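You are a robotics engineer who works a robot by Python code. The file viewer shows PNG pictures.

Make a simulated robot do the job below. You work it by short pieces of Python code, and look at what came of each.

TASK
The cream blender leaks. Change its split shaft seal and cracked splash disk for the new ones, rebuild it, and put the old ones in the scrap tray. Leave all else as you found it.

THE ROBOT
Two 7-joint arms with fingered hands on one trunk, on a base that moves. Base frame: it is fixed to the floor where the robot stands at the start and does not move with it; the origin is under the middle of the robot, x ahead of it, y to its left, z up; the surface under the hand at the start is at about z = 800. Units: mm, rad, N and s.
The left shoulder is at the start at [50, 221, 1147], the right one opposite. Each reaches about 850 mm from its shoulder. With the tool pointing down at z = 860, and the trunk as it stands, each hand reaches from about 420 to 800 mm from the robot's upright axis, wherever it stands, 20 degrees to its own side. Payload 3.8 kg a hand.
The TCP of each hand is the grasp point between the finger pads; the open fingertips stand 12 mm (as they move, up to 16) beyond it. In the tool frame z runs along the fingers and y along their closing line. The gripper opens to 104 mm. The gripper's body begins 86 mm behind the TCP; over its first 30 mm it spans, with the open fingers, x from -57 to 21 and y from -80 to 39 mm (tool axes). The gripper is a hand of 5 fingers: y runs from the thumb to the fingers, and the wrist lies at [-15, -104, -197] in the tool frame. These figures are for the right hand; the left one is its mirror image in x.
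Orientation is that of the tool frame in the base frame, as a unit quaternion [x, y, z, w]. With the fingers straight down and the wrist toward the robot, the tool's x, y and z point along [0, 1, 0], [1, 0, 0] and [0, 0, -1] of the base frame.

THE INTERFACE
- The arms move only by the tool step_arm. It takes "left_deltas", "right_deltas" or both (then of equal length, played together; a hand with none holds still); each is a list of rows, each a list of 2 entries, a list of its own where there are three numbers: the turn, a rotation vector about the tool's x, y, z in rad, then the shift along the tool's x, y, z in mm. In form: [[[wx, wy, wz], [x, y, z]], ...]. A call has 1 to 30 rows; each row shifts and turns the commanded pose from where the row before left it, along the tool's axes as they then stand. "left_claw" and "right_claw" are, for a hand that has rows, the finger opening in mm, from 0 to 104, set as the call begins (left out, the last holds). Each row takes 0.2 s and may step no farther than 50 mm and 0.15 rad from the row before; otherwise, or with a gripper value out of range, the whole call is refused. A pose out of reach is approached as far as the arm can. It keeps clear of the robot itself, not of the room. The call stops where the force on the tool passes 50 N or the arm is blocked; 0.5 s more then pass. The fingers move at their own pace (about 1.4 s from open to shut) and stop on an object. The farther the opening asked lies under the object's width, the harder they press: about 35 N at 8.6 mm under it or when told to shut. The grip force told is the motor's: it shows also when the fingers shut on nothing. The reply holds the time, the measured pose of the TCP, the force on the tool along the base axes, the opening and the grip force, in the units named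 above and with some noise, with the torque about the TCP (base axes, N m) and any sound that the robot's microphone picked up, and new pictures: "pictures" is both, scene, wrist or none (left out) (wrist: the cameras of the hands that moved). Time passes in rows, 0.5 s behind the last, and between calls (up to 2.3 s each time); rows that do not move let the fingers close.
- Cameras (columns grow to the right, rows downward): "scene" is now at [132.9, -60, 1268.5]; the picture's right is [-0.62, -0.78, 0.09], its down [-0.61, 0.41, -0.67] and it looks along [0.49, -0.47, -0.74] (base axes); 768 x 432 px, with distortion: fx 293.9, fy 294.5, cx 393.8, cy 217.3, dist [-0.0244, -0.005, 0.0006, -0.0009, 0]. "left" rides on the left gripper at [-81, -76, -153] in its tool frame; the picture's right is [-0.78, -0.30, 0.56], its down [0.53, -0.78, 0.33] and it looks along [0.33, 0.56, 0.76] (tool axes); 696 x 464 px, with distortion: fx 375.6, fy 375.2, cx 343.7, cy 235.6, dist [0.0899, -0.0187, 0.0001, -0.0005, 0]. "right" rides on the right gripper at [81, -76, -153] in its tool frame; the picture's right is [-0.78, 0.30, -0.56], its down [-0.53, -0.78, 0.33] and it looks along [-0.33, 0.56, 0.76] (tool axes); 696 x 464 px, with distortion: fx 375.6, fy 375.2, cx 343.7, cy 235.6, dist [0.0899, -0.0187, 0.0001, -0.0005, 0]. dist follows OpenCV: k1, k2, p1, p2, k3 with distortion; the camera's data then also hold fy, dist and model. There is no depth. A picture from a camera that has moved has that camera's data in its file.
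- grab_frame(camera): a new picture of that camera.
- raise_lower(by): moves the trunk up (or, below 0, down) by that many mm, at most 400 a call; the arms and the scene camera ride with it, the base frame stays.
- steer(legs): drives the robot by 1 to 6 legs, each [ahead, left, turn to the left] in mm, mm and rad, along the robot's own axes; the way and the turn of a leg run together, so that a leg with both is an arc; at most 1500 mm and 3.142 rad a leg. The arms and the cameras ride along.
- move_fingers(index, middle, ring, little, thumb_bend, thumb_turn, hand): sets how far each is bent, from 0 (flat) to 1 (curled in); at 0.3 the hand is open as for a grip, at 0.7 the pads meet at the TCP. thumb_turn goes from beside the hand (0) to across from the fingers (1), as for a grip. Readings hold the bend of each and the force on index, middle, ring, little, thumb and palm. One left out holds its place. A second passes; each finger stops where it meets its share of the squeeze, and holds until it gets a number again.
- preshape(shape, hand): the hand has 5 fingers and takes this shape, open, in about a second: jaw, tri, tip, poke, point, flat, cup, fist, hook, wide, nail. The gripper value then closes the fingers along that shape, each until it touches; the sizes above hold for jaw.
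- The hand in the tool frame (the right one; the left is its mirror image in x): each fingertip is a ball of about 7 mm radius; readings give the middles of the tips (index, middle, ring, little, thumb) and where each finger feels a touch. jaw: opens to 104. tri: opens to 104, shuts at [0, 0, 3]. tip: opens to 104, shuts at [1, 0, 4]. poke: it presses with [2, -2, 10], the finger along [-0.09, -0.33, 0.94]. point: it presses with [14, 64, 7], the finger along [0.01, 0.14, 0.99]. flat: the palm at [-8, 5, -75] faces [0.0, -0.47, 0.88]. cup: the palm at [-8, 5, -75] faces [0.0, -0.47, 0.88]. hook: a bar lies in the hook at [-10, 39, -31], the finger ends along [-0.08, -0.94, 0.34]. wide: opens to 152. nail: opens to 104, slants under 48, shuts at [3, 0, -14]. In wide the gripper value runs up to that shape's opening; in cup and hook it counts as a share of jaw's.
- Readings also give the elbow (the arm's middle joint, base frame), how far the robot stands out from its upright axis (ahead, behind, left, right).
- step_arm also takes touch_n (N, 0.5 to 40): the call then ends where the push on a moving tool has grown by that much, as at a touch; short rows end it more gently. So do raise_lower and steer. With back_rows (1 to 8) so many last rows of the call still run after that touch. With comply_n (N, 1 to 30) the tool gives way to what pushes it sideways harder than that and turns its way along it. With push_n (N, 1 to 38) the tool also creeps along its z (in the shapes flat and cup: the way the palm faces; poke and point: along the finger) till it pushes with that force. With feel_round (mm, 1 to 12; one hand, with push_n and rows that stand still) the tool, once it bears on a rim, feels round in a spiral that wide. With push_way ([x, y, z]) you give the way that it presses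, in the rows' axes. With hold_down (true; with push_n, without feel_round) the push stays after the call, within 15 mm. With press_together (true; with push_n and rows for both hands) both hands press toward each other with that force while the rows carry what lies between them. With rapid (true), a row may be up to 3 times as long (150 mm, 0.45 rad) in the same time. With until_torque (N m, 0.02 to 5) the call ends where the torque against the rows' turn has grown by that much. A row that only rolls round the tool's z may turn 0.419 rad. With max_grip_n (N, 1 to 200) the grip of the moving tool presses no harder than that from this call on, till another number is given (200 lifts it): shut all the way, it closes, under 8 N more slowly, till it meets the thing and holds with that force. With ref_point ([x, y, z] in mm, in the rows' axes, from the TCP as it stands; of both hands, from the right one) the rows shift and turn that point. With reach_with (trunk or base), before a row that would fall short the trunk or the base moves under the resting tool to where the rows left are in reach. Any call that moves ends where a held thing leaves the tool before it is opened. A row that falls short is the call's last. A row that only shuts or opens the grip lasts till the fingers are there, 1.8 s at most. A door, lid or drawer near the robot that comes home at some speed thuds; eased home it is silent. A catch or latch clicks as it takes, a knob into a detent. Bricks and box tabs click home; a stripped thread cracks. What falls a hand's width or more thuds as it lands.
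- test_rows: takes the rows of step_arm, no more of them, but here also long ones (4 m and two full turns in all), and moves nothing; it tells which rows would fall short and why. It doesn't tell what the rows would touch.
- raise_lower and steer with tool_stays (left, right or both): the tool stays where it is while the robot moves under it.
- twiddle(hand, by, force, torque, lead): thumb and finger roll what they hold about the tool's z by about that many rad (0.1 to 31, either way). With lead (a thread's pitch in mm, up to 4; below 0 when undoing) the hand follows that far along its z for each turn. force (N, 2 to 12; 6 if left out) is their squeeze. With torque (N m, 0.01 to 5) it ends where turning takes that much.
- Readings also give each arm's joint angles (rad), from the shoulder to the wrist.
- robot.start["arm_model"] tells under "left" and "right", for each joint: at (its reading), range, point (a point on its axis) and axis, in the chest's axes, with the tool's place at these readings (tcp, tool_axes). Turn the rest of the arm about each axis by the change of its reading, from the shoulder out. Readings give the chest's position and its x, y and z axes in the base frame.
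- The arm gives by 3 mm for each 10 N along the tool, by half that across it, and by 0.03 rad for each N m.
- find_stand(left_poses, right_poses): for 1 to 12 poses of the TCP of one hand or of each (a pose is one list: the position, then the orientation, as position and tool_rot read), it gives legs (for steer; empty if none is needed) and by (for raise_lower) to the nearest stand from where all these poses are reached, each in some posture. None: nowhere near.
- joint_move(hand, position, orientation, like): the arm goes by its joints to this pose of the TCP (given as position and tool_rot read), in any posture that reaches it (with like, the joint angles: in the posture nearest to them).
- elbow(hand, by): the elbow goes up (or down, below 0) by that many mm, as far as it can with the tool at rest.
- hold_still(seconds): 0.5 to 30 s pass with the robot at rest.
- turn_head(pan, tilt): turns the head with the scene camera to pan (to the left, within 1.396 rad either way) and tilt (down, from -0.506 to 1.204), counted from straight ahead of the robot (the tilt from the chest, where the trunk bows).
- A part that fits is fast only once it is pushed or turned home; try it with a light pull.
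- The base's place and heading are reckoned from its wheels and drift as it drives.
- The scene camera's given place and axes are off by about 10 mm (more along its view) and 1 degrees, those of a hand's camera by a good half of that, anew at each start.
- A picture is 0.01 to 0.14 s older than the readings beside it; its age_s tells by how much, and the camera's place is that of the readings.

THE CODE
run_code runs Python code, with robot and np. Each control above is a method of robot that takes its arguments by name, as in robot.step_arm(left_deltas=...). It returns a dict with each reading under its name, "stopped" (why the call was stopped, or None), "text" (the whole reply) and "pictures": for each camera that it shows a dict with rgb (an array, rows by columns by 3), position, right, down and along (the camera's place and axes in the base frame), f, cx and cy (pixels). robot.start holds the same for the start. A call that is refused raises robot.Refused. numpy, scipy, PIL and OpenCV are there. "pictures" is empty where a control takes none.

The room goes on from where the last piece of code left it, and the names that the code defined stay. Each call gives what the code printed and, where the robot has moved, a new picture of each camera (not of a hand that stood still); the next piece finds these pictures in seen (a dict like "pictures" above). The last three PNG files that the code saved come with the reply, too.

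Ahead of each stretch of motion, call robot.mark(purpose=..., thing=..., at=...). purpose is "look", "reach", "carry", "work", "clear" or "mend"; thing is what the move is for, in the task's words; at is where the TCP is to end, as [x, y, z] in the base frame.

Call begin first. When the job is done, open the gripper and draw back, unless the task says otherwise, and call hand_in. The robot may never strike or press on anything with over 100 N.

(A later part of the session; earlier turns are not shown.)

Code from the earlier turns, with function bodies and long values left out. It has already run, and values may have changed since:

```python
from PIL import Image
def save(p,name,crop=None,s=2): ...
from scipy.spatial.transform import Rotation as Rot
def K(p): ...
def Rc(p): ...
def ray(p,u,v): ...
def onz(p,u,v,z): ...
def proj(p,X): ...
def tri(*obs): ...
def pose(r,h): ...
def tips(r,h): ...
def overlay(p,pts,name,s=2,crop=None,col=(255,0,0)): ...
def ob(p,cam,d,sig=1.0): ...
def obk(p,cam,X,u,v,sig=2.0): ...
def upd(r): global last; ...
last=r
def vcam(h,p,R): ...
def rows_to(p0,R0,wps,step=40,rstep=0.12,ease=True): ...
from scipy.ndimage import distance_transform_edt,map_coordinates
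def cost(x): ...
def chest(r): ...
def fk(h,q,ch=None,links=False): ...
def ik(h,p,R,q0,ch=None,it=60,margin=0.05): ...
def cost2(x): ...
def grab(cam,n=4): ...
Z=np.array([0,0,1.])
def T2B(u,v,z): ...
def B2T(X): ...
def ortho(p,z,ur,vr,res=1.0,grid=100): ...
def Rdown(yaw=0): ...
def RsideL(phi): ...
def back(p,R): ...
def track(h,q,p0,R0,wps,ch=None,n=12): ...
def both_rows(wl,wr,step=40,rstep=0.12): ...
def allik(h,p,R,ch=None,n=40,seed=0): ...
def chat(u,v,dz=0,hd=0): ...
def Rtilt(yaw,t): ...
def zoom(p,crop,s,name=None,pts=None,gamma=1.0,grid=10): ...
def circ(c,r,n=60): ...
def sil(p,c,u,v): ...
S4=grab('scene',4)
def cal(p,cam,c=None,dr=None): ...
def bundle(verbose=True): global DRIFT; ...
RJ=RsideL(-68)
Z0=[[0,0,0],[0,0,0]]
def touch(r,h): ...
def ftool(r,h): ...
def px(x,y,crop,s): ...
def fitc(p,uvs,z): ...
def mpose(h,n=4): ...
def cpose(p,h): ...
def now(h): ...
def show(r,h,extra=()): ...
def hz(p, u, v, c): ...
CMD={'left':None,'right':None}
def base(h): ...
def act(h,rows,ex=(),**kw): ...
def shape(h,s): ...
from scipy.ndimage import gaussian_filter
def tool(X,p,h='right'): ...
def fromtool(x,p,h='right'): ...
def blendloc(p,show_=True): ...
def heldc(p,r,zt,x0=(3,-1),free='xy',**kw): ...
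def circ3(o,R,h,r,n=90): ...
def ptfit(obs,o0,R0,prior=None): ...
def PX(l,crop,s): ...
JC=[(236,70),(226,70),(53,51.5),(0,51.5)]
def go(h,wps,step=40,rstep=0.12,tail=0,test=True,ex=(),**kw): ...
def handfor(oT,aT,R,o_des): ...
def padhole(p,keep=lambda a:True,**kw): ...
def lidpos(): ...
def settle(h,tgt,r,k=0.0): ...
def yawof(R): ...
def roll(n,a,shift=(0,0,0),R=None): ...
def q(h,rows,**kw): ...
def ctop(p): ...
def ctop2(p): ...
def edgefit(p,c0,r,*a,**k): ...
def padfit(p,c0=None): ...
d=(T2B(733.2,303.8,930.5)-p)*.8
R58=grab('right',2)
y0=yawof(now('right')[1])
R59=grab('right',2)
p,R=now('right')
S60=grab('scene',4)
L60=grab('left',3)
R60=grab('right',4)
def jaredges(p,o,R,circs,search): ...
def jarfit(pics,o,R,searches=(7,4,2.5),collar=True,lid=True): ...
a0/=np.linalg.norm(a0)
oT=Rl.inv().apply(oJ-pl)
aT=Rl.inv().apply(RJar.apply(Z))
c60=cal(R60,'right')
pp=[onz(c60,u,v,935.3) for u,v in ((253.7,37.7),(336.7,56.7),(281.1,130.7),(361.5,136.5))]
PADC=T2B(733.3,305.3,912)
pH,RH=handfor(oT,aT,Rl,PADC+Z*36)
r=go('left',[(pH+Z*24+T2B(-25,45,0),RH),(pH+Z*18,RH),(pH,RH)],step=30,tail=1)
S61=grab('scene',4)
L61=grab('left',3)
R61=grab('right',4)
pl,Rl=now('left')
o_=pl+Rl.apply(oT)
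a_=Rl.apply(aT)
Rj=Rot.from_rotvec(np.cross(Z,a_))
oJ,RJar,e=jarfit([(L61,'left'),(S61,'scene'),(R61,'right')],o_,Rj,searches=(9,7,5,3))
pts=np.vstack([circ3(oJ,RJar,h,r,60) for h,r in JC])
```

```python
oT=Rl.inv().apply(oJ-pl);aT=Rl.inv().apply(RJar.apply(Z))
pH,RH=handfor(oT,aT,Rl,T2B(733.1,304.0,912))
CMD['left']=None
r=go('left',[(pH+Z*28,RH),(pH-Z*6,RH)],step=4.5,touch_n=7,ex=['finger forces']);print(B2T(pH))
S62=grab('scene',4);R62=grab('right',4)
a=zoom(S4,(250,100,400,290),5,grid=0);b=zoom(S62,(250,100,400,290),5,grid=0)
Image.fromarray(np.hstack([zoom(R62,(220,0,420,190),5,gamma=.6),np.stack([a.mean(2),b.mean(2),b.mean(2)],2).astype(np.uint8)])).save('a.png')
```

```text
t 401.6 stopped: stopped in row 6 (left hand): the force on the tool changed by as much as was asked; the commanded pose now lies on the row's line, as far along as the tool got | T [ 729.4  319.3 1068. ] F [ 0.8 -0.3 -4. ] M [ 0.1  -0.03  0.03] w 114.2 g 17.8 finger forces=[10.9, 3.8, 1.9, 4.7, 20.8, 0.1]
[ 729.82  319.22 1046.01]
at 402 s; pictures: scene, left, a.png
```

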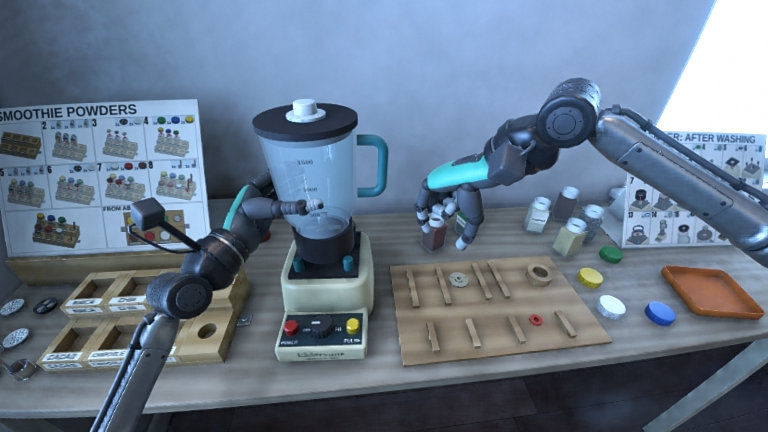

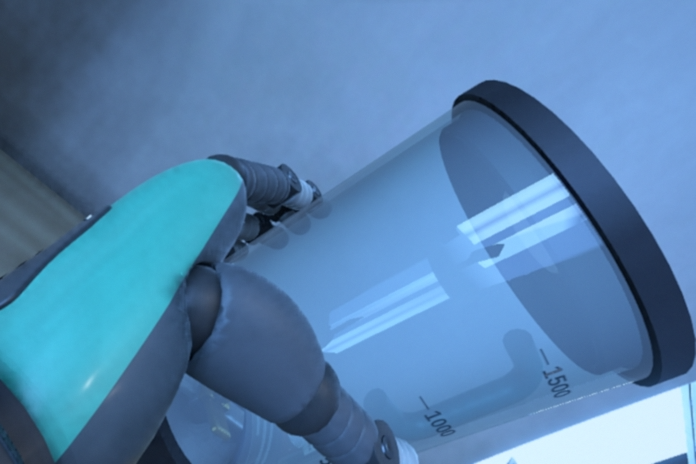

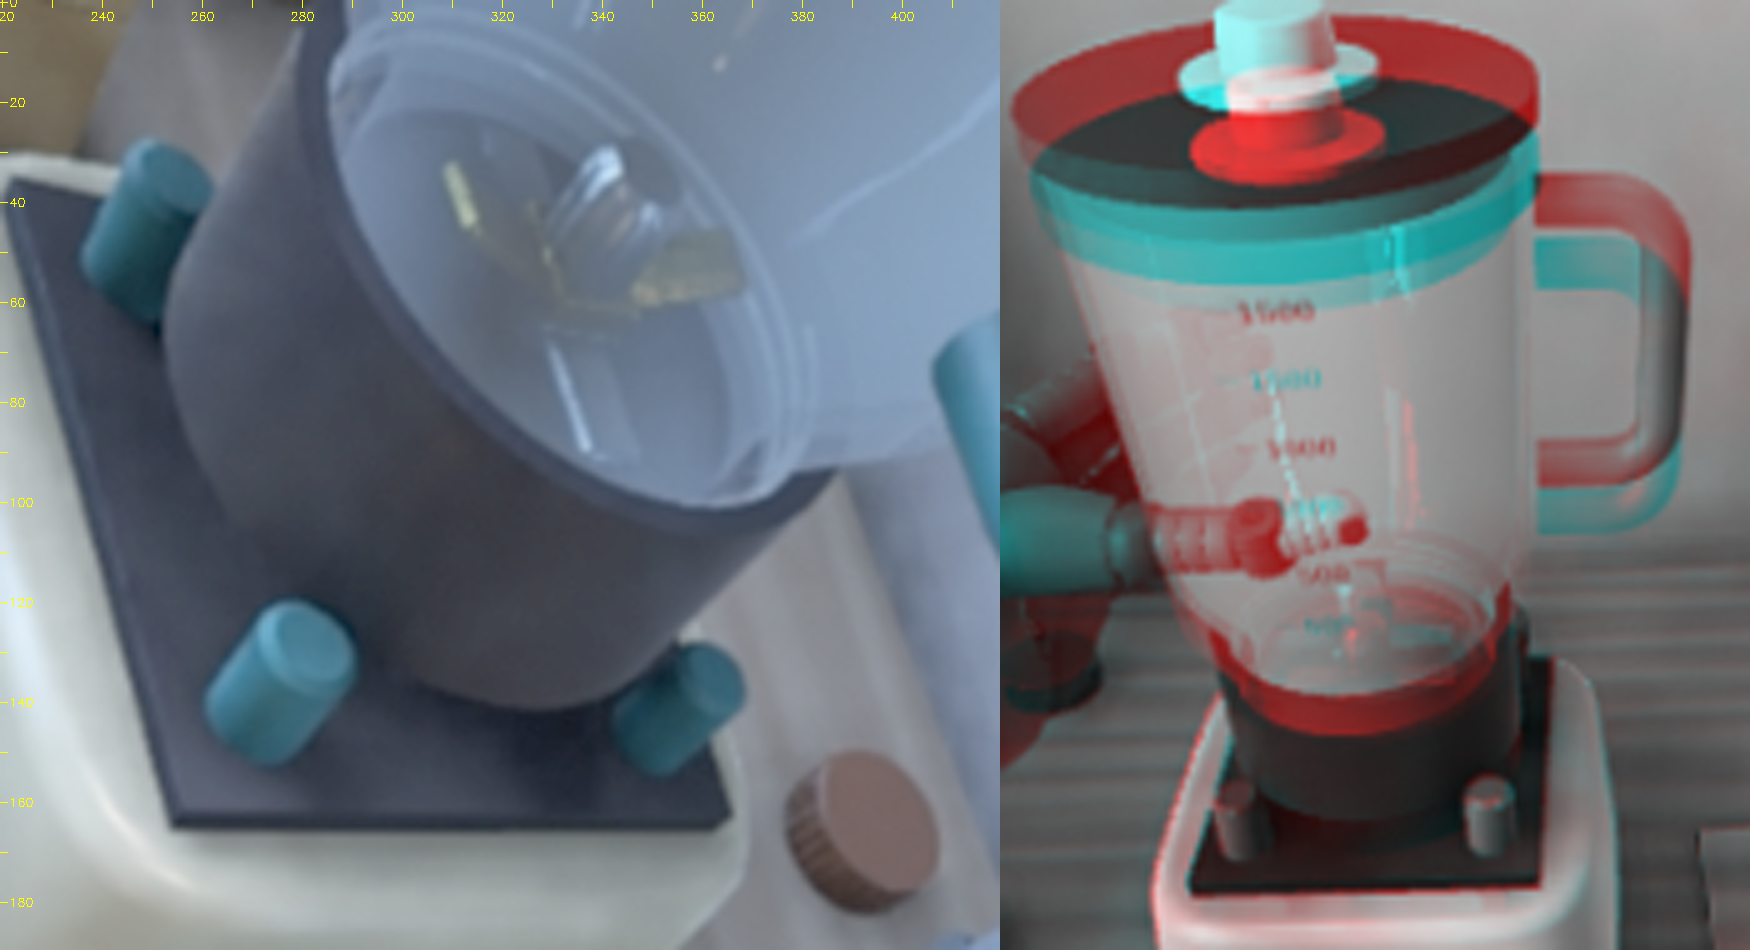

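```python
c62=cal(R62,'right')
posts={n:onz(c62,*px(x,y,(220,0),5),935.3) for n,(x,y) in dict(FL=(171,178),FR=(308,643),BR=(710,683)).items()}
o=edgefit(c62,T2B(733,304,934.5),51.5,'xy',search=5,n=120,keep=lambda a:140<a<310)
o2=edgefit(c62,T2B(733,304,934.5+53),51.5,'xy',search=5,n=120,keep=lambda a:140<a<310)
print(B2T(o[0]),o[1:],B2T(o2[0]),o2[1:])
for n,X in posts.items(): print(n,B2T(X),np.linalg.norm((X-o[0])[:2]))
print('centre',B2T((posts['FL']+posts['BR'])/2),np.linalg.norm(posts['FL']-posts['BR'])/2)
zoom(c62,(230,10,390,160),6,'a.png',gamma=.5,pts=np.vstack([circ(o[0],51.5,90),circ(o2[0],51.5,90)]+[circ(X,8,20) for X in posts.values()]));
```

```text
[730.98 303.65 934.5 ] (51.5, 0.43623038894286426, 31) [735.12 305.93 987.5 ] (51.5, 0.48681841887301047, 26)
FL [693.28 351.64 935.3 ] 61.02568715638671
FR [687.81 264.58 935.3 ] 58.23085536698624
BR [772.89 255.93 935.3 ] 63.51230275974239
centre [733.09 303.79 935.3 ] 62.24568490186308
at 402 s; pictures: a.png
```

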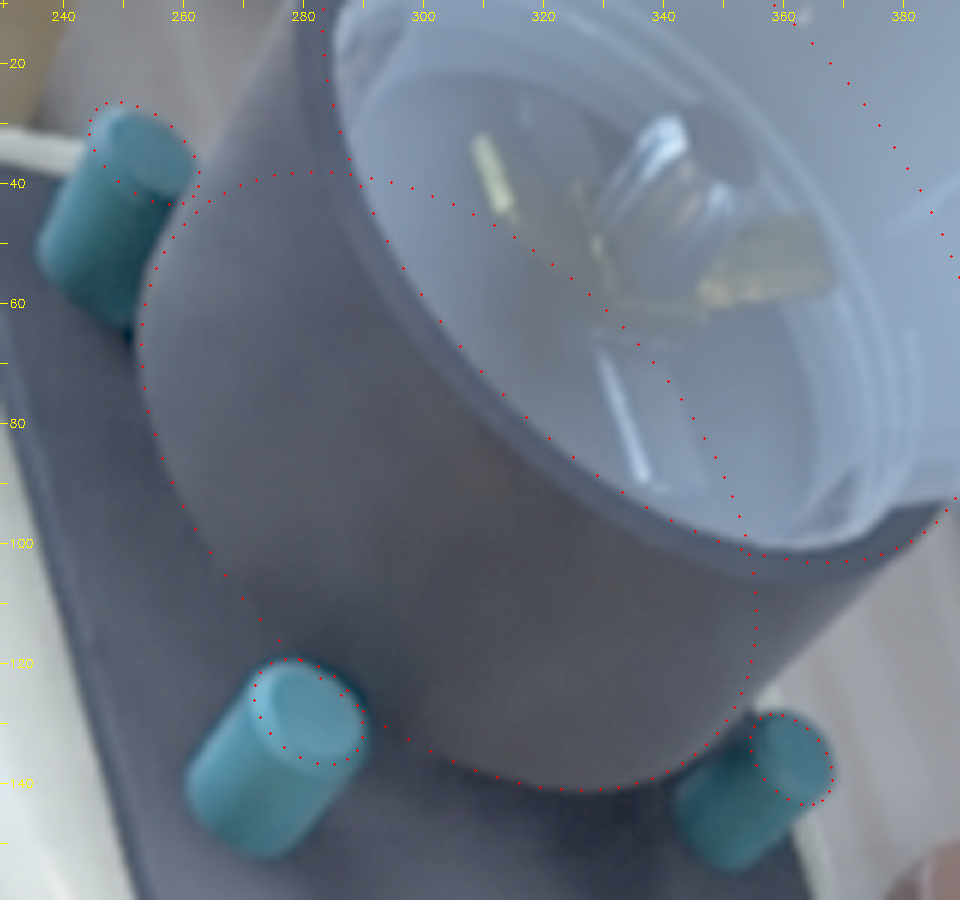

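```python
pl,Rl=now('left');d=T2B(1.6,0.6,0)
r=go('left',[(pl+d,Rl),(pl+d-Z*29,Rl)],step=3.5,touch_n=9,ex=['finger forces'])
S62=grab('scene',4);R62=grab('right',4)
a=zoom(S4,(250,100,400,290),5,grid=0);b=zoom(S62,(250,100,400,290),5,grid=0)
Image.fromarray(np.hstack([zoom(R62,(220,0,420,190),5,gamma=.6),np.stack([a.mean(2),b.mean(2),b.mean(2)],2).astype(np.uint8)])).save('a.png')
```

```text
t 403.0 stopped: stopped in row 5 (left hand): the force on the tool changed by as much as was asked; the commanded pose now lies on the row's line, as far along as the tool got | T [ 731.9  319.4 1064. ] F [-0.6 -0.1 -8. ] M [ 0.13  0.04 -0.03] w 114.1 g 18.0 finger forces=[9.0, 4.3, 2.6, 5.5, 22.1, 0.0]
at 403 s; pictures: scene, left, a.png
```

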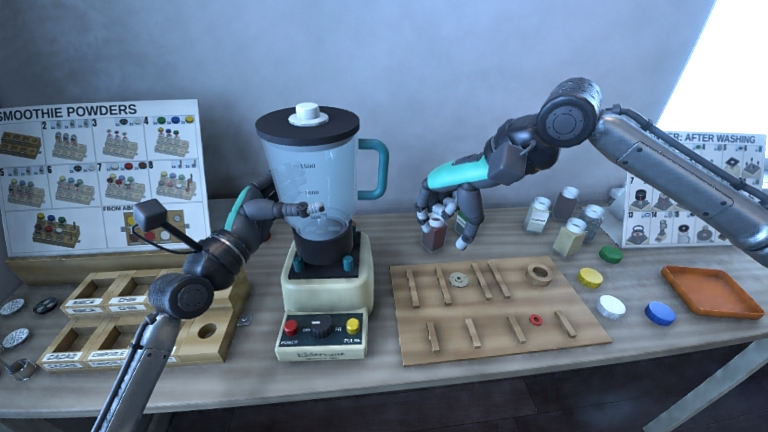

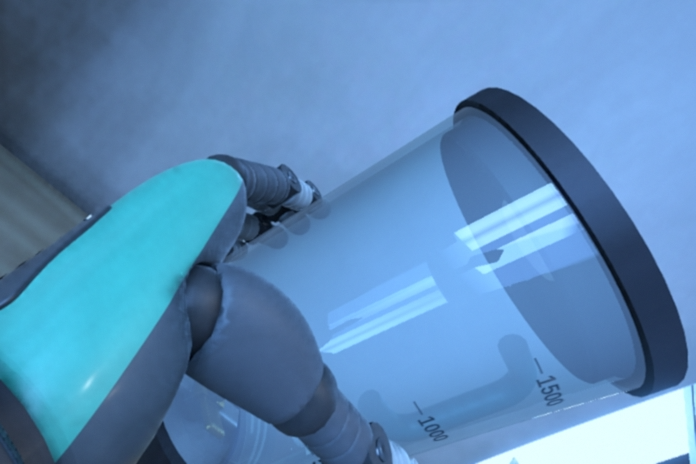

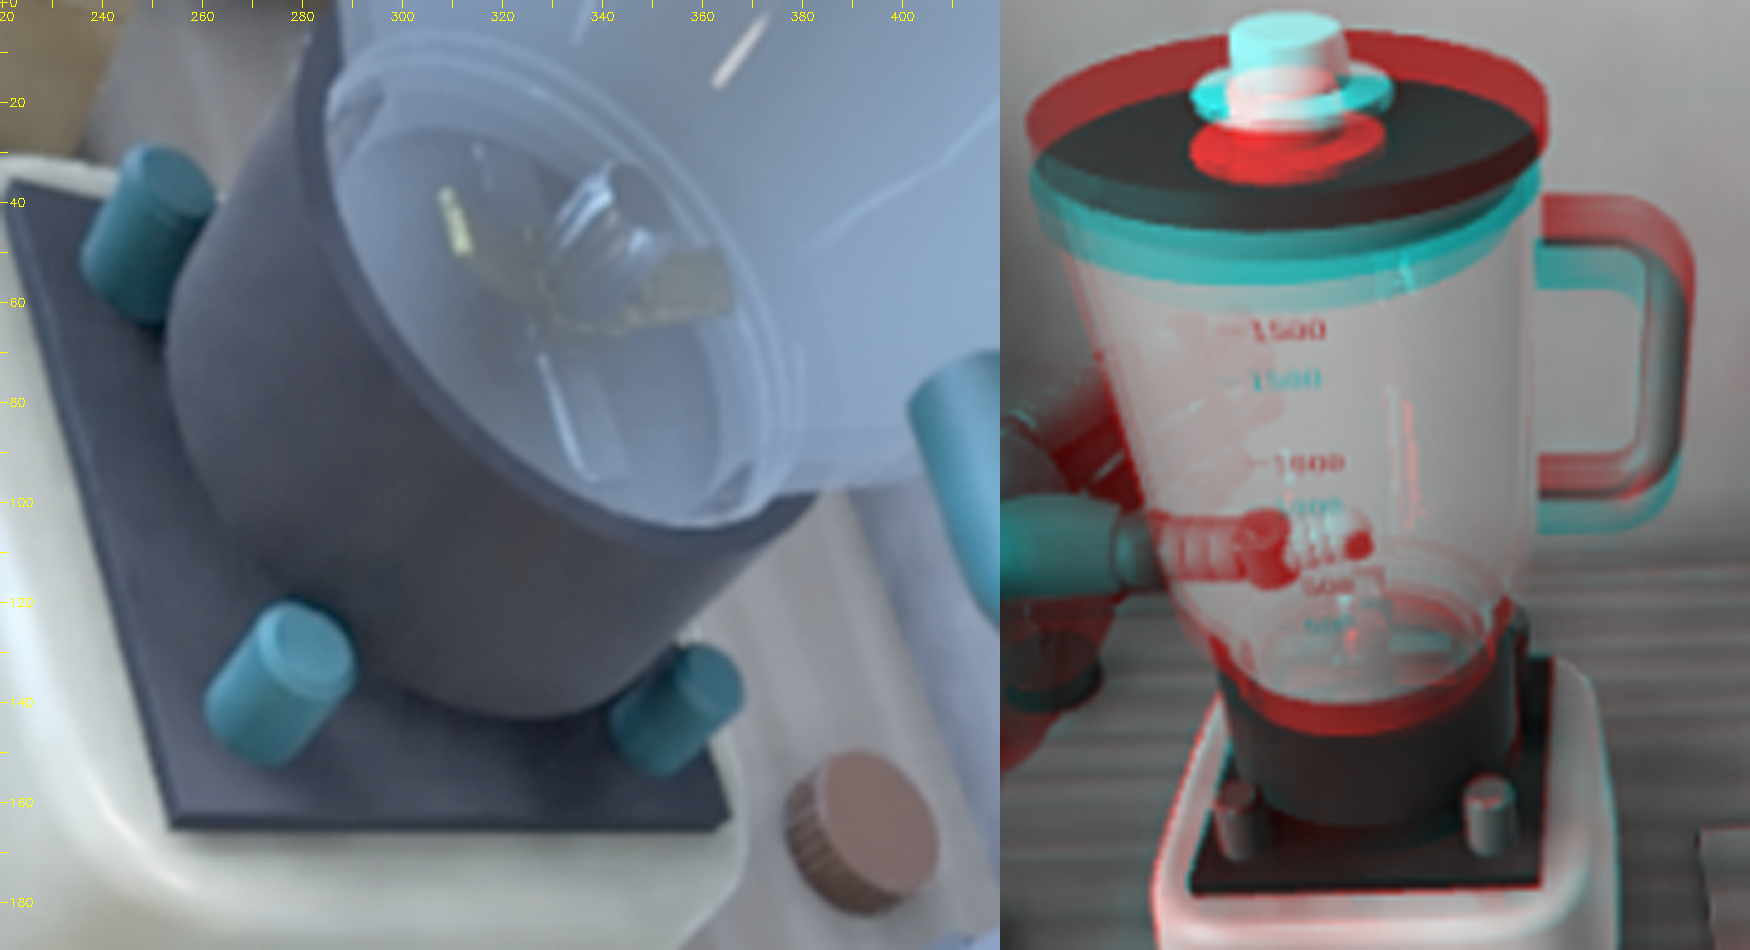

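```python
pl,Rl=now('left')
r=go('left',[(pl+T2B(-0.3,0.3,-23),Rl)],step=3.5,touch_n=9,ex=['finger forces'])
S62=grab('scene',4);R62=grab('right',4)
a=zoom(S4,(250,100,400,290),5,grid=0);b=zoom(S62,(250,100,400,290),5,grid=0)
Image.fromarray(np.hstack([zoom(R62,(220,0,420,190),5,gamma=.6),np.stack([a.mean(2),b.mean(2),b.mean(2)],2).astype(np.uint8)])).save('a.png')
```

```text
t 404.9 stopped: None | T [ 731.3  319.9 1047.2] F [ 2.  -1.8 -2.1] M [ 0.07 -0.13 -0.01] w 114.8 g 18.6 finger forces=[11.0, 4.7, 2.3, 1.9, 19.3, 0.0]
at 405 s; pictures: scene, left, a.png
```

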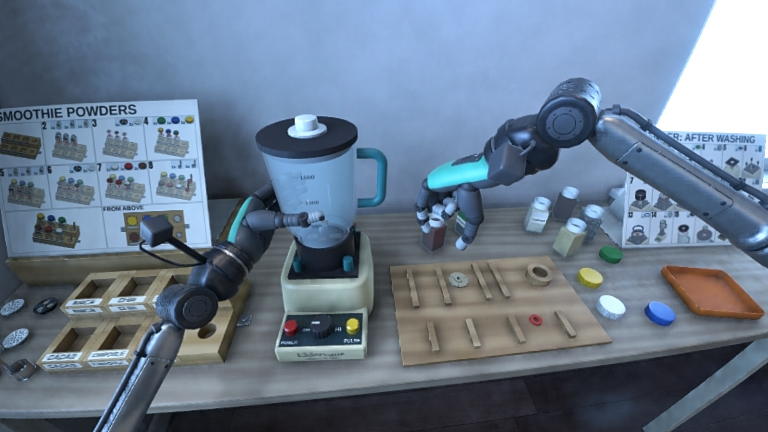

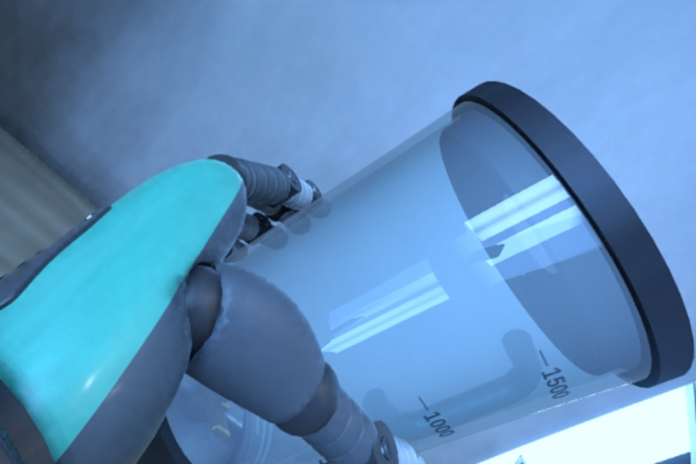

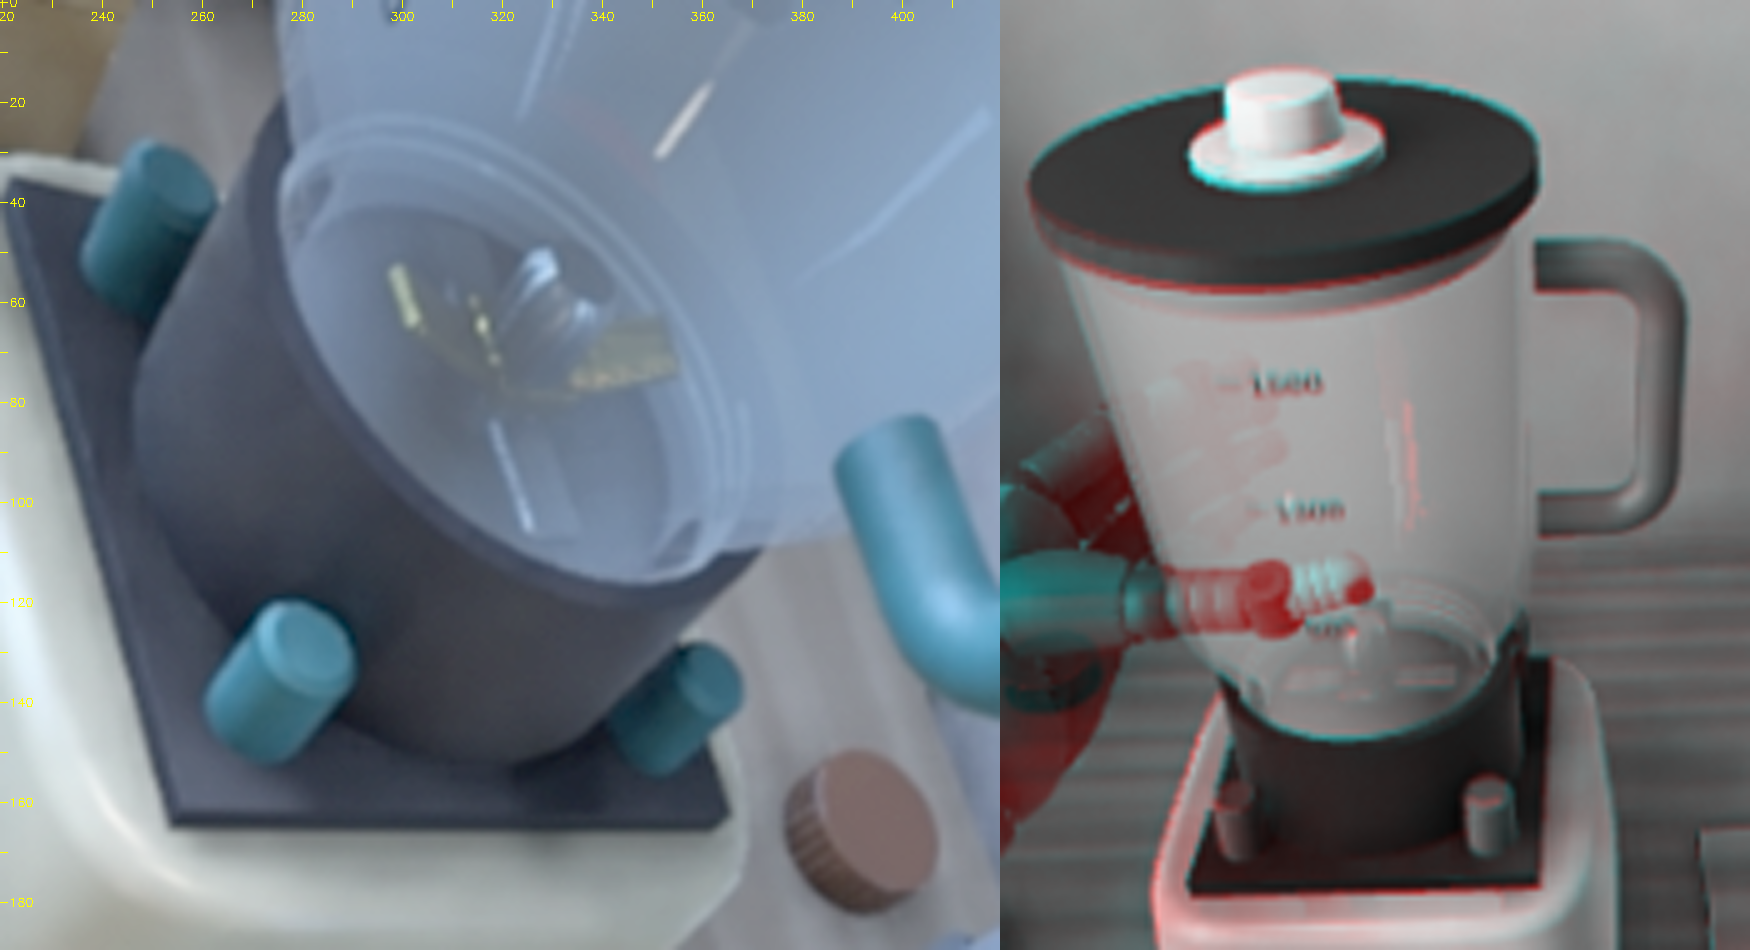

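```python
pl,Rl=now('left');JAX=T2B(733.2,304.5,0)
zt=Rl.inv().apply(Z);ref=Rl.inv().apply(JAX+Z*pl[2]-pl);print(zt,ref)
robot.mark(purpose='work',thing='blender jar',at=list(pl))
rows=[Z0]*2+[[list(map(float,zt*0.05)),[0,0,0]]]*8+[Z0]
print(robot.test_rows(left_deltas=rows)['text'].split('\n')[0])
r=act('left',rows,push_n=14,push_way=list(map(float,-zt)),ref_point=list(map(float,ref)),until_torque=1.2,max_grip_n=28,ex=['finger forces'])
print('turned',np.degrees((now('left')[1]*Rl.inv()).as_rotvec()))
S63=grab('scene',4);R63=grab('right',4)
Image.fromarray(np.hstack([zoom(R62,(240,10,420,170),5,gamma=.6),zoom(R63,(240,10,420,170),5,gamma=.6)])).save('a.png')
```

```text
[-0.98  0.01  0.19] [ 2.86 -4.   14.68]
every row is in reach
t 407.6 stopped: None | T [ 726.1  319.2 1044.3] F [ 4.  -1.6  5.4] M [ 0.19 -0.   -0.04] w 112.7 g 28.0 finger forces=[13.4, 6.6, 2.6, 6.4, 27.4, 0.0]
   > left hand out of reach, approached as far as the arm can: row 10 (row 10: the arm would meet the robot's body; short by 0.0 mm and 0.017 rad)
turned [-0.23 -0.58 22.11]
at 408 s; pictures: scene, left, a.png
```

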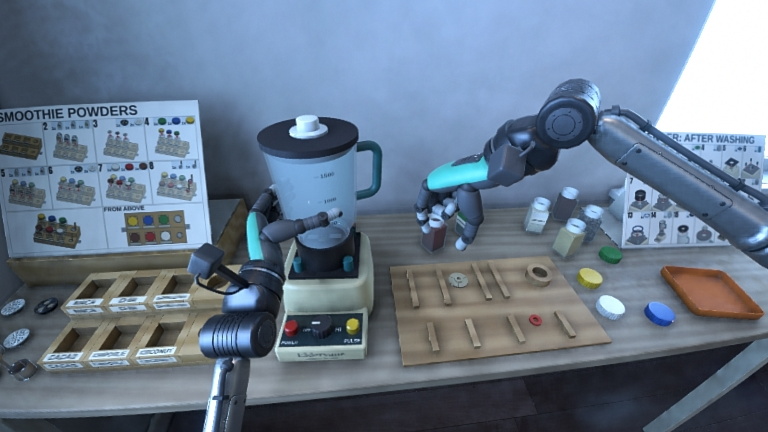

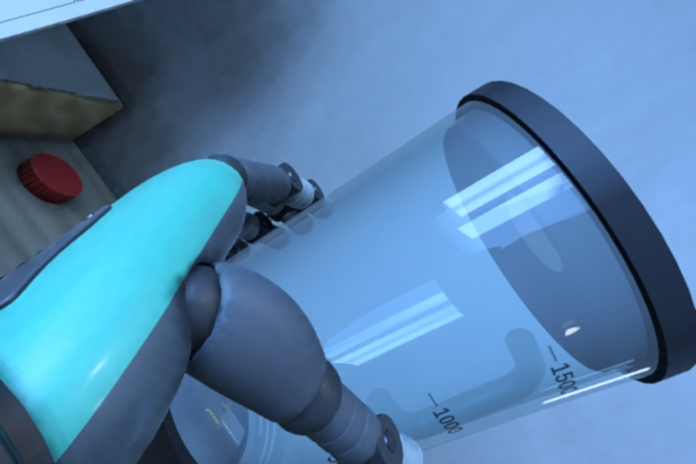

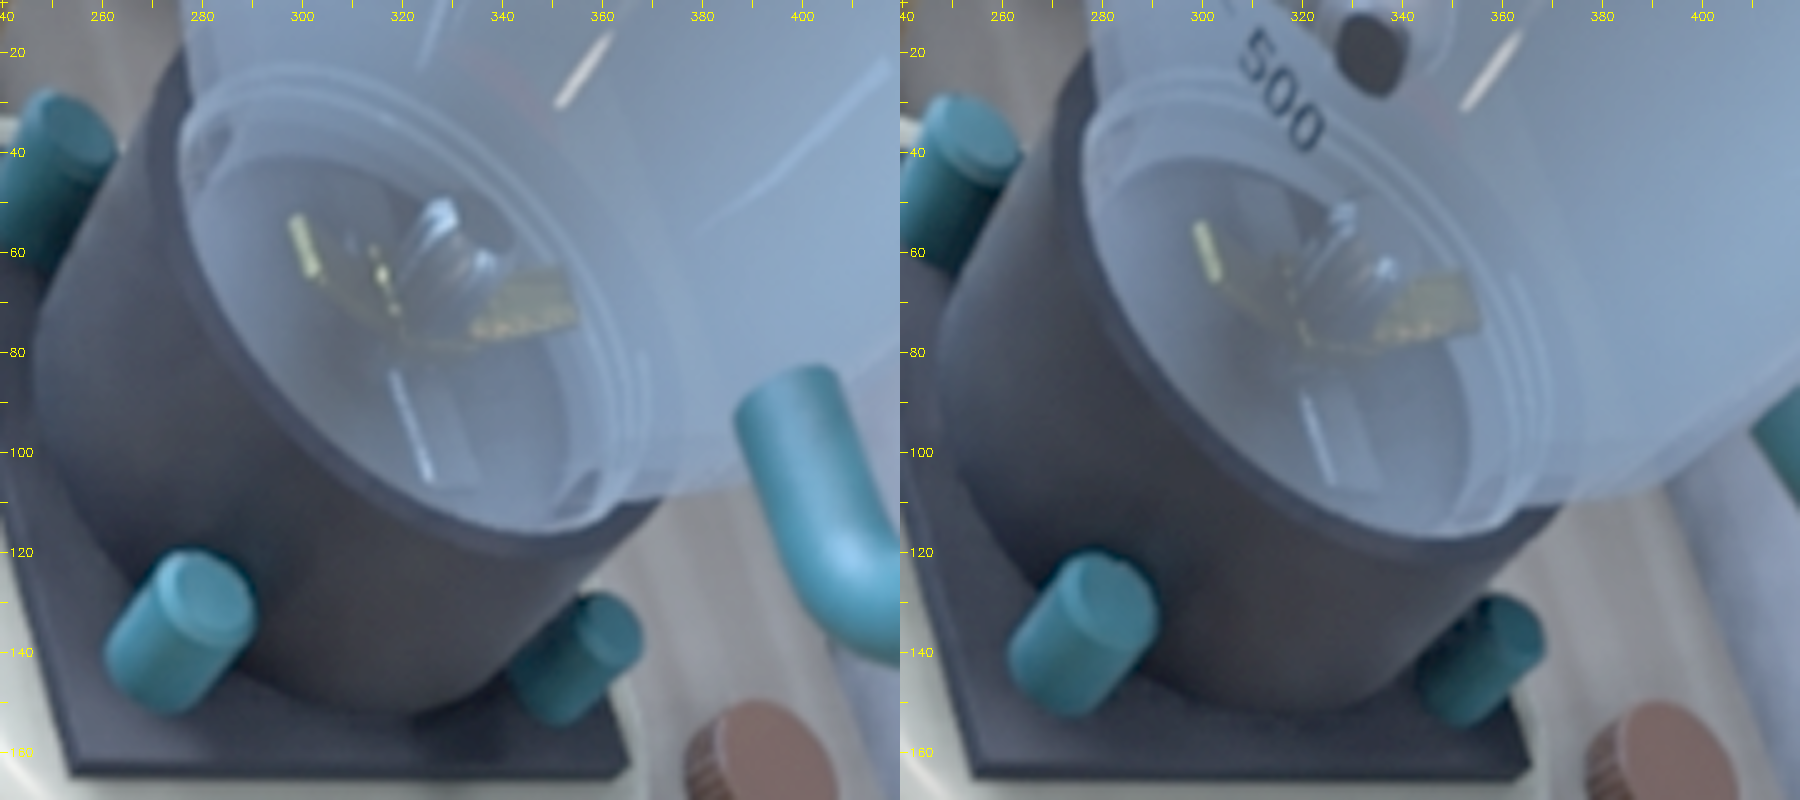

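```python
for z in (1158,):
    poses=[list(T2B(733,305,z))+list(Rdown(y).as_quat()) for y in (-40,-10,25,60,95)]
    print(robot.find_stand(right_poses=poses)['text'].split('\n')[-3:])
    poses=[list(T2B(733,305,z))+list(Rdown(y).as_quat()) for y in (-20,25,60,80)]
    print(robot.find_stand(right_poses=poses)['text'].split('\n')[-3:])
for dz in (0,100,200):
    cp,cR=chest(last);out=[]
    for y in (-50,-30,0,30,60,90,105):
        S=allik('right',T2B(733,305,1158),Rdown(y),(cp+Z*dz,cR),n=25);out.append((y,round(S[0][0],2) if S else None))
    print(dz,out)
print(last['left_joint angles'],B2T(last['left_elbow']),last['right_joint angles'])
```

```text
['legs: [[150.0, 0.0, 0.0]]', 'by: 0.0']
['legs: [[150.0, 0.0, 0.0]]', 'by: 0.0']
0 [(-50, None), (-30, np.float64(0.15)), (0, np.float64(0.32)), (30, np.float64(0.24)), (60, np.float64(0.38)), (90, None), (105, None)]
100 [(-50, None), (-30, np.float64(0.2)), (0, np.float64(0.46)), (30, np.float64(0.42)), (60, np.float64(0.72)), (90, np.float64(0.27)), (105, np.float64(0.12))]
200 [(-50, None), (-30, np.float64(0.4)), (0, np.float64(0.58)), (30, np.float64(0.73)), (60, np.float64(0.25)), (90, None), (105, np.float64(0.1))]
[0.131, -0.209, -0.183, 2.026, -0.01, -0.309, 1.477] [214.68 412.34 864.  ] [1.367, 1.0, -0.958, 1.984, 1.447, -1.293, 0.131]
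at 408 s; pictures: scene
```

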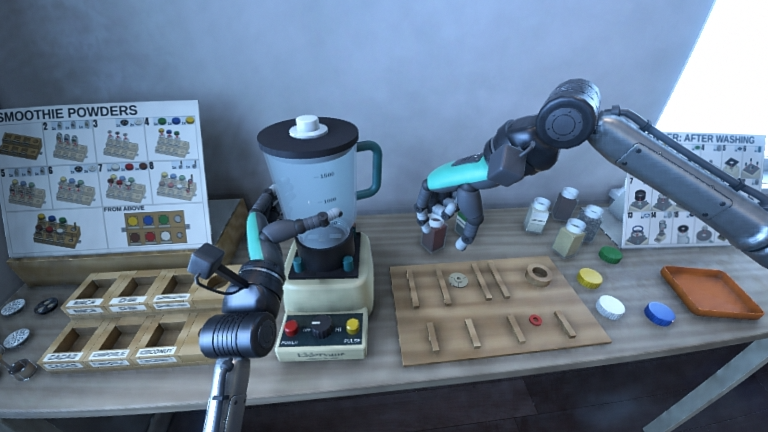

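```python
pl,Rl=now('left')
pLw=JAX+Z*1055-RJ.apply([0,0,150])
robot.mark(purpose='clear',thing='blender jar',at=list(pLw))
r=act('left',[[list(map(float,Rl.inv().apply(Z)*3)),[0,0,0]]][:0]+[[[0,0,0],list(map(float,Rl.inv().apply(Z)*3))],Z0,Z0],claw=152)
pl,Rl=now('left')
r=go('left',[(pl-Rl.apply([0,0,70])+Z*10,Rl),(pLw,RJ)],step=30,rstep=.1,ex=['joint angles'])
robot.mark(purpose='reach',thing='lid knob',at=list(JAX+Z*1162))
r=shape('right','tri')
r=upd(robot.raise_lower(by=130,tool_stays='left'));CMD['left']=CMD['right']=None;show(r,'right',['joint angles']);show(r,'left',['joint angles']);print(r['chest position'],r['chest axes'])
S64=grab('scene',4);L64=grab('left',4)
for y in (-30,-15,90,100):
    print(y,robot.test_rows(right_deltas=rows_to(*now('right'),[(T2B(680,200,1210),Rdown(20)),(JAX+Z*1200,Rdown(y)),(JAX+Z*1162,Rdown(y))],45,.14))['text'].split('\n')[0])
```

```text
t 408.3 stopped: stopped in row 2 (left hand): the arm was blocked (hand on something outside); the commanded pose is now the measured one | T [ 726.2  319.2 1044.6] F [-0.2 -2.1 -0.1] M [-0.02  0.04 -0.02] w 115.7 g 0.0 
   > stops so far: 1
t 411.6 stopped: None | T [ 677.1  442.6 1054. ] F [-0.3 -0.   0.3] M [-0.    0.03  0.  ] w 151.1 g 0.1 joint angles=[0.12, 1.105, -0.143, 2.133, 0.862, -0.117, 1.801]
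   > stops so far: 1
t 412.5 stopped: None | T [ 634.8  118.3 1022.3] F [-0.4  0.   0.8] M [0.02 0.03 0.01] w 93.2 g 0.1 fingertips=[[9.4, 57.9, 3.0], [-9.2, 54.8, 3.9], [-24.8, -6.6, -56.1], [-36.4, -7.1, -62.4], [-0.4, -59.1, 1.0]]
   > stops so far: 1
t 415.8 stopped: None | T [ 634.4  115.9 1151.9] F [-0.4  0.4  0.6] M [-0.04  0.01 -0.01] w 95.5 g 0.0 joint angles=[1.08, 0.817, -0.724, 1.855, 1.311, -1.435, 0.035]
   > stops so far: 1
t 415.8 stopped: None | T [ 676.5  442.9 1053.5] F [ 0.2 -0.4  0.1] M [-0.01 -0.   -0.01] w 151.1 g 0.0 joint angles=[0.248, 1.019, -0.639, 1.77, 0.82, 0.218, 1.703]
   > stops so far: 1
[214.2, 186.2, 1284.0] [[0.909, -0.4157, -0.0294], [0.4159, 0.9094, 0.0], [0.0267, -0.0122, 0.9996]]
-30 every row is in reach
-15 every row is in reach
90 every row is in reach
100 right hand would fall short: row 14 (row 14: the arm is stretched; short by 9.0 mm and 0.122 rad; no clear posture reaches the last pose from here; it does with the base 100.0 mm ahead and 0.0 to the left; it does with the tool turned by [0.262, -0.454, 0.0] rad about the base axes; with reach_with the robot looks for a place from which the rows are in reach)
at 418 s; pictures: scene, right, left
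```

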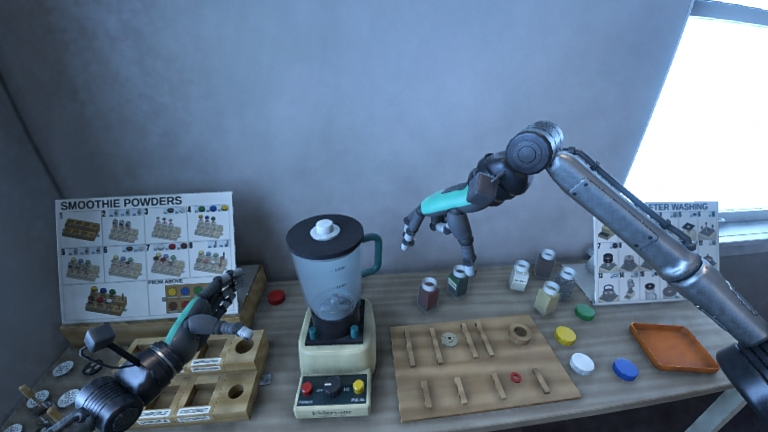

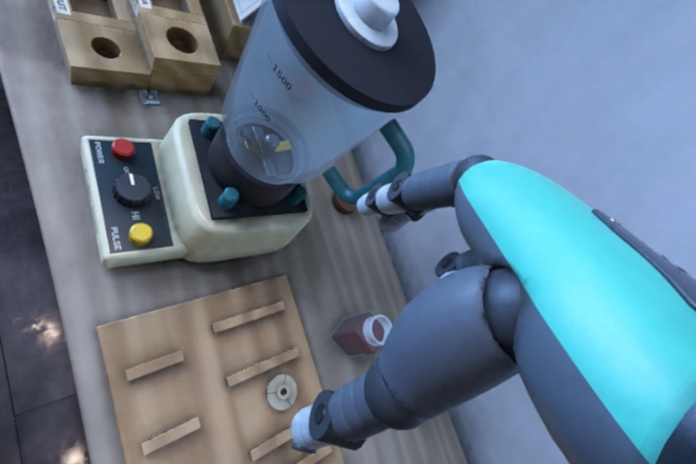

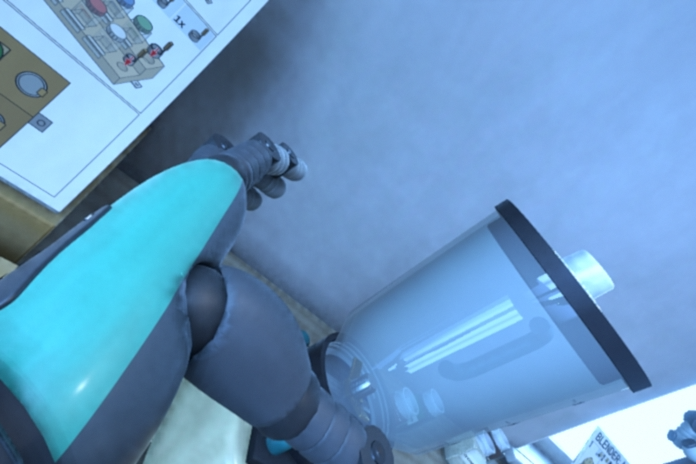

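```python
RK=Rdown(-28)
r=go('right',[(T2B(660,160,1205),Rdown(25)),(JAX+Z*1205,RK),(JAX+Z*1186,RK)],step=35,rstep=.13,claw=58,tail=1,ex=['joint angles'])
R65=grab('right',4);c_=cal(R65,'right')
o=edgefit(c_,JAX+Z*1166,15,'xyr',search=6);print(B2T(o[0]),o[1:],tool(o[0],R65))
o2=edgefit(c_,JAX+Z*1147,70,'xyz',search=6,keep=lambda a:10<a<190);print(B2T(o2[0]),o2[1:],tool(o2[0],R65))
zoom(c_,(160,140,460,460),3,'a.png',pts=np.vstack([circ(o[0],o[1],30),circ(o2[0],70,90)]));
```

```text
t 423.5 stopped: None | T [ 732.6  308.  1188.7] F [-0.2  1.2  0.5] M [0.01 0.03 0.02] w 58.1 g 0.1 joint angles=[1.632, -0.058, -1.281, 0.998, 0.78, -1.749, 1.379]
   > stops so far: 1
[ 733.61  303.08 1166.  ] (np.float64(14.80604882777161), 0.8338776606192997, 29) [-3.89  3.14 22.68]
[ 732.4   307.86 1147.34] (70.0, 0.6669135106764121, 14) [-0.26 -0.21 41.33]
at 423 s; pictures: scene, right, a.png
```

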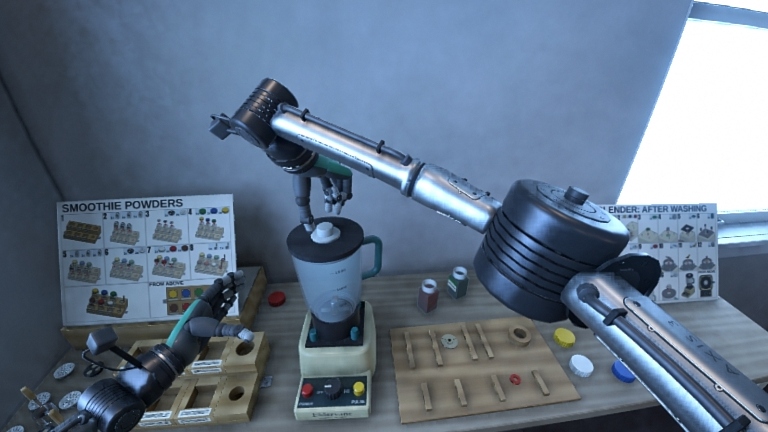

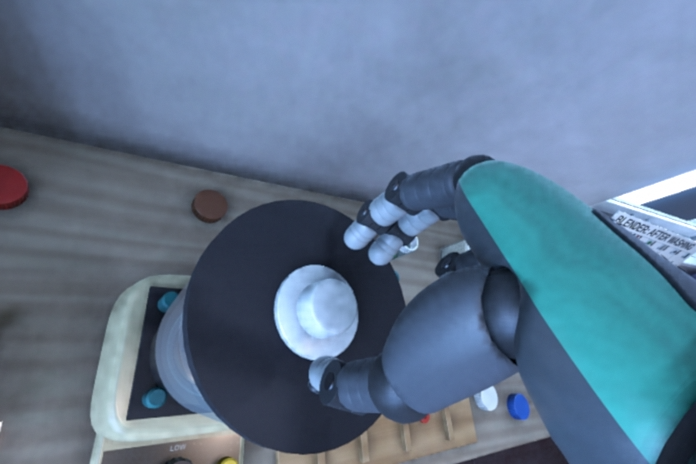

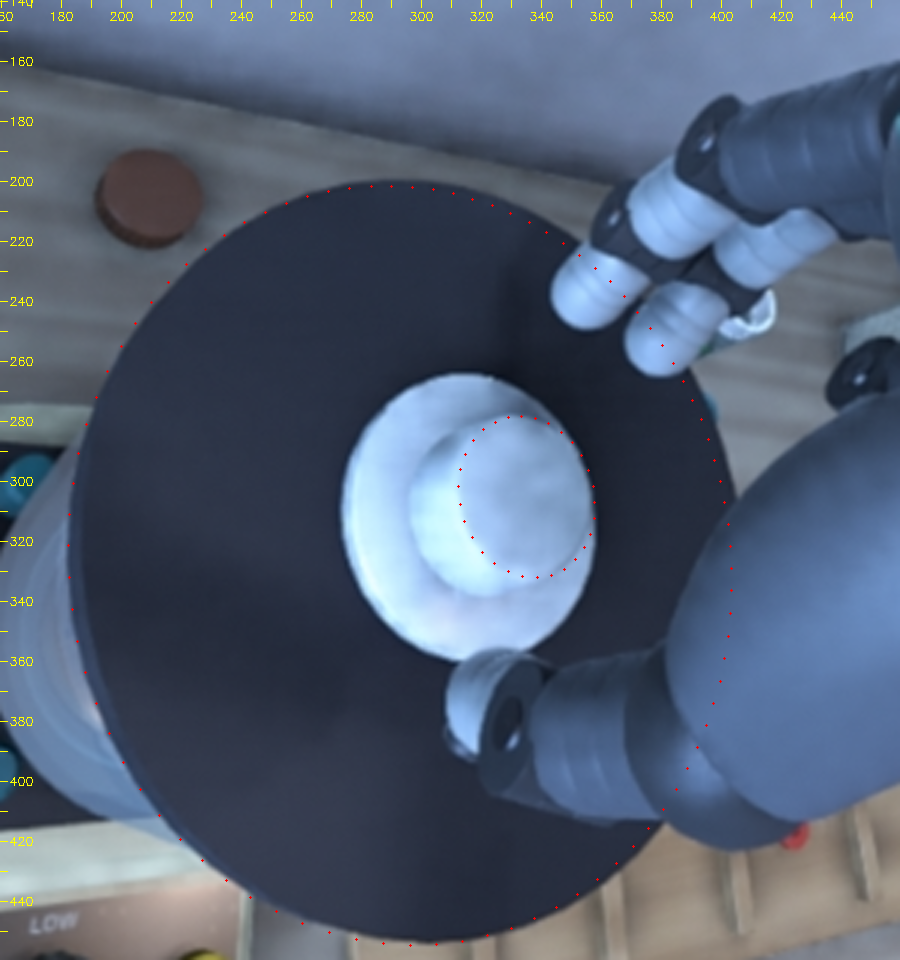

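```python
o=edgefit(c_,JAX+Z*1149,27.5,'xyr',search=6);print(B2T(o[0]),o[1:],tool(o[0],R65))
KAX=np.r_[(o[0][:2]+JAX[:2])/2,0]
r=go('right',[(KAX+Z*1163,RK)],step=7,touch_n=3,tail=1)
r=act('right',[Z0]*2,claw=10,max_grip_n=14,ex=['finger forces']);print(touch(r,'right'))
L66=grab('left',3);S66=grab('scene',3)
robot.mark(purpose='work',thing='blender jar',at=list(KAX+Z*1163))
r=act('right',[[[0,0,-0.2],[0,0,0]]]*10+[Z0],until_torque=0.35,ref_point=[0,0.5,0],ex=['finger forces']);print(yawof(now('right')[1]))
L67=grab('left',3);S67=grab('scene',3)
Image.fromarray(np.hstack([zoom(S66,(270,205,400,350),5,gamma=.7),zoom(S67,(270,205,400,350),5,gamma=.7)])).save('a.png')
Image.fromarray(np.hstack([zoom(L66,(290,180,670,464),2,gamma=.8),zoom(L67,(290,180,670,464),2,gamma=.8)])).save('b.png')
```

```text
[ 733.34  304.43 1149.  ] (np.float64(27.932909665295277), 0.40489997196283933, 39) [-2.85  2.22 39.67]
t 424.9 stopped: None | T [ 731.8  305.5 1164.3] F [ 0.8 -0.5 -0.2] M [0.02 0.07 0.  ] w 58.1 g 0.1 
   > stops so far: 1
t 426.6 stopped: None | T [ 731.9  304.8 1165.3] F [0.9 0.1 2. ] M [-0.01 -0.04  0.01] w 21.7 g 14.0 finger forces=[10.6, 7.2, 0.0, 0.0, 12.9, 0.0]
   > stops so far: 1
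['right_touch: [[6.2, 13.8, 5.2], [-6.0, 13.9, 4.0], -, -, [-0.1, -15.2, 4.3]]']
t 429.2 stopped: None | T [ 734.2  306.9 1165.7] F [-0.7  0.5  5.1] M [ 0.03 -0.03 -0.1 ] w 21.3 g 14.0 finger forces=[6.0, 9.7, 0.0, 0.0, 14.4, 0.0]
   > stops so far: 1
86.74573324840597
at 429 s; pictures: scene, right, a.png, b.png
```

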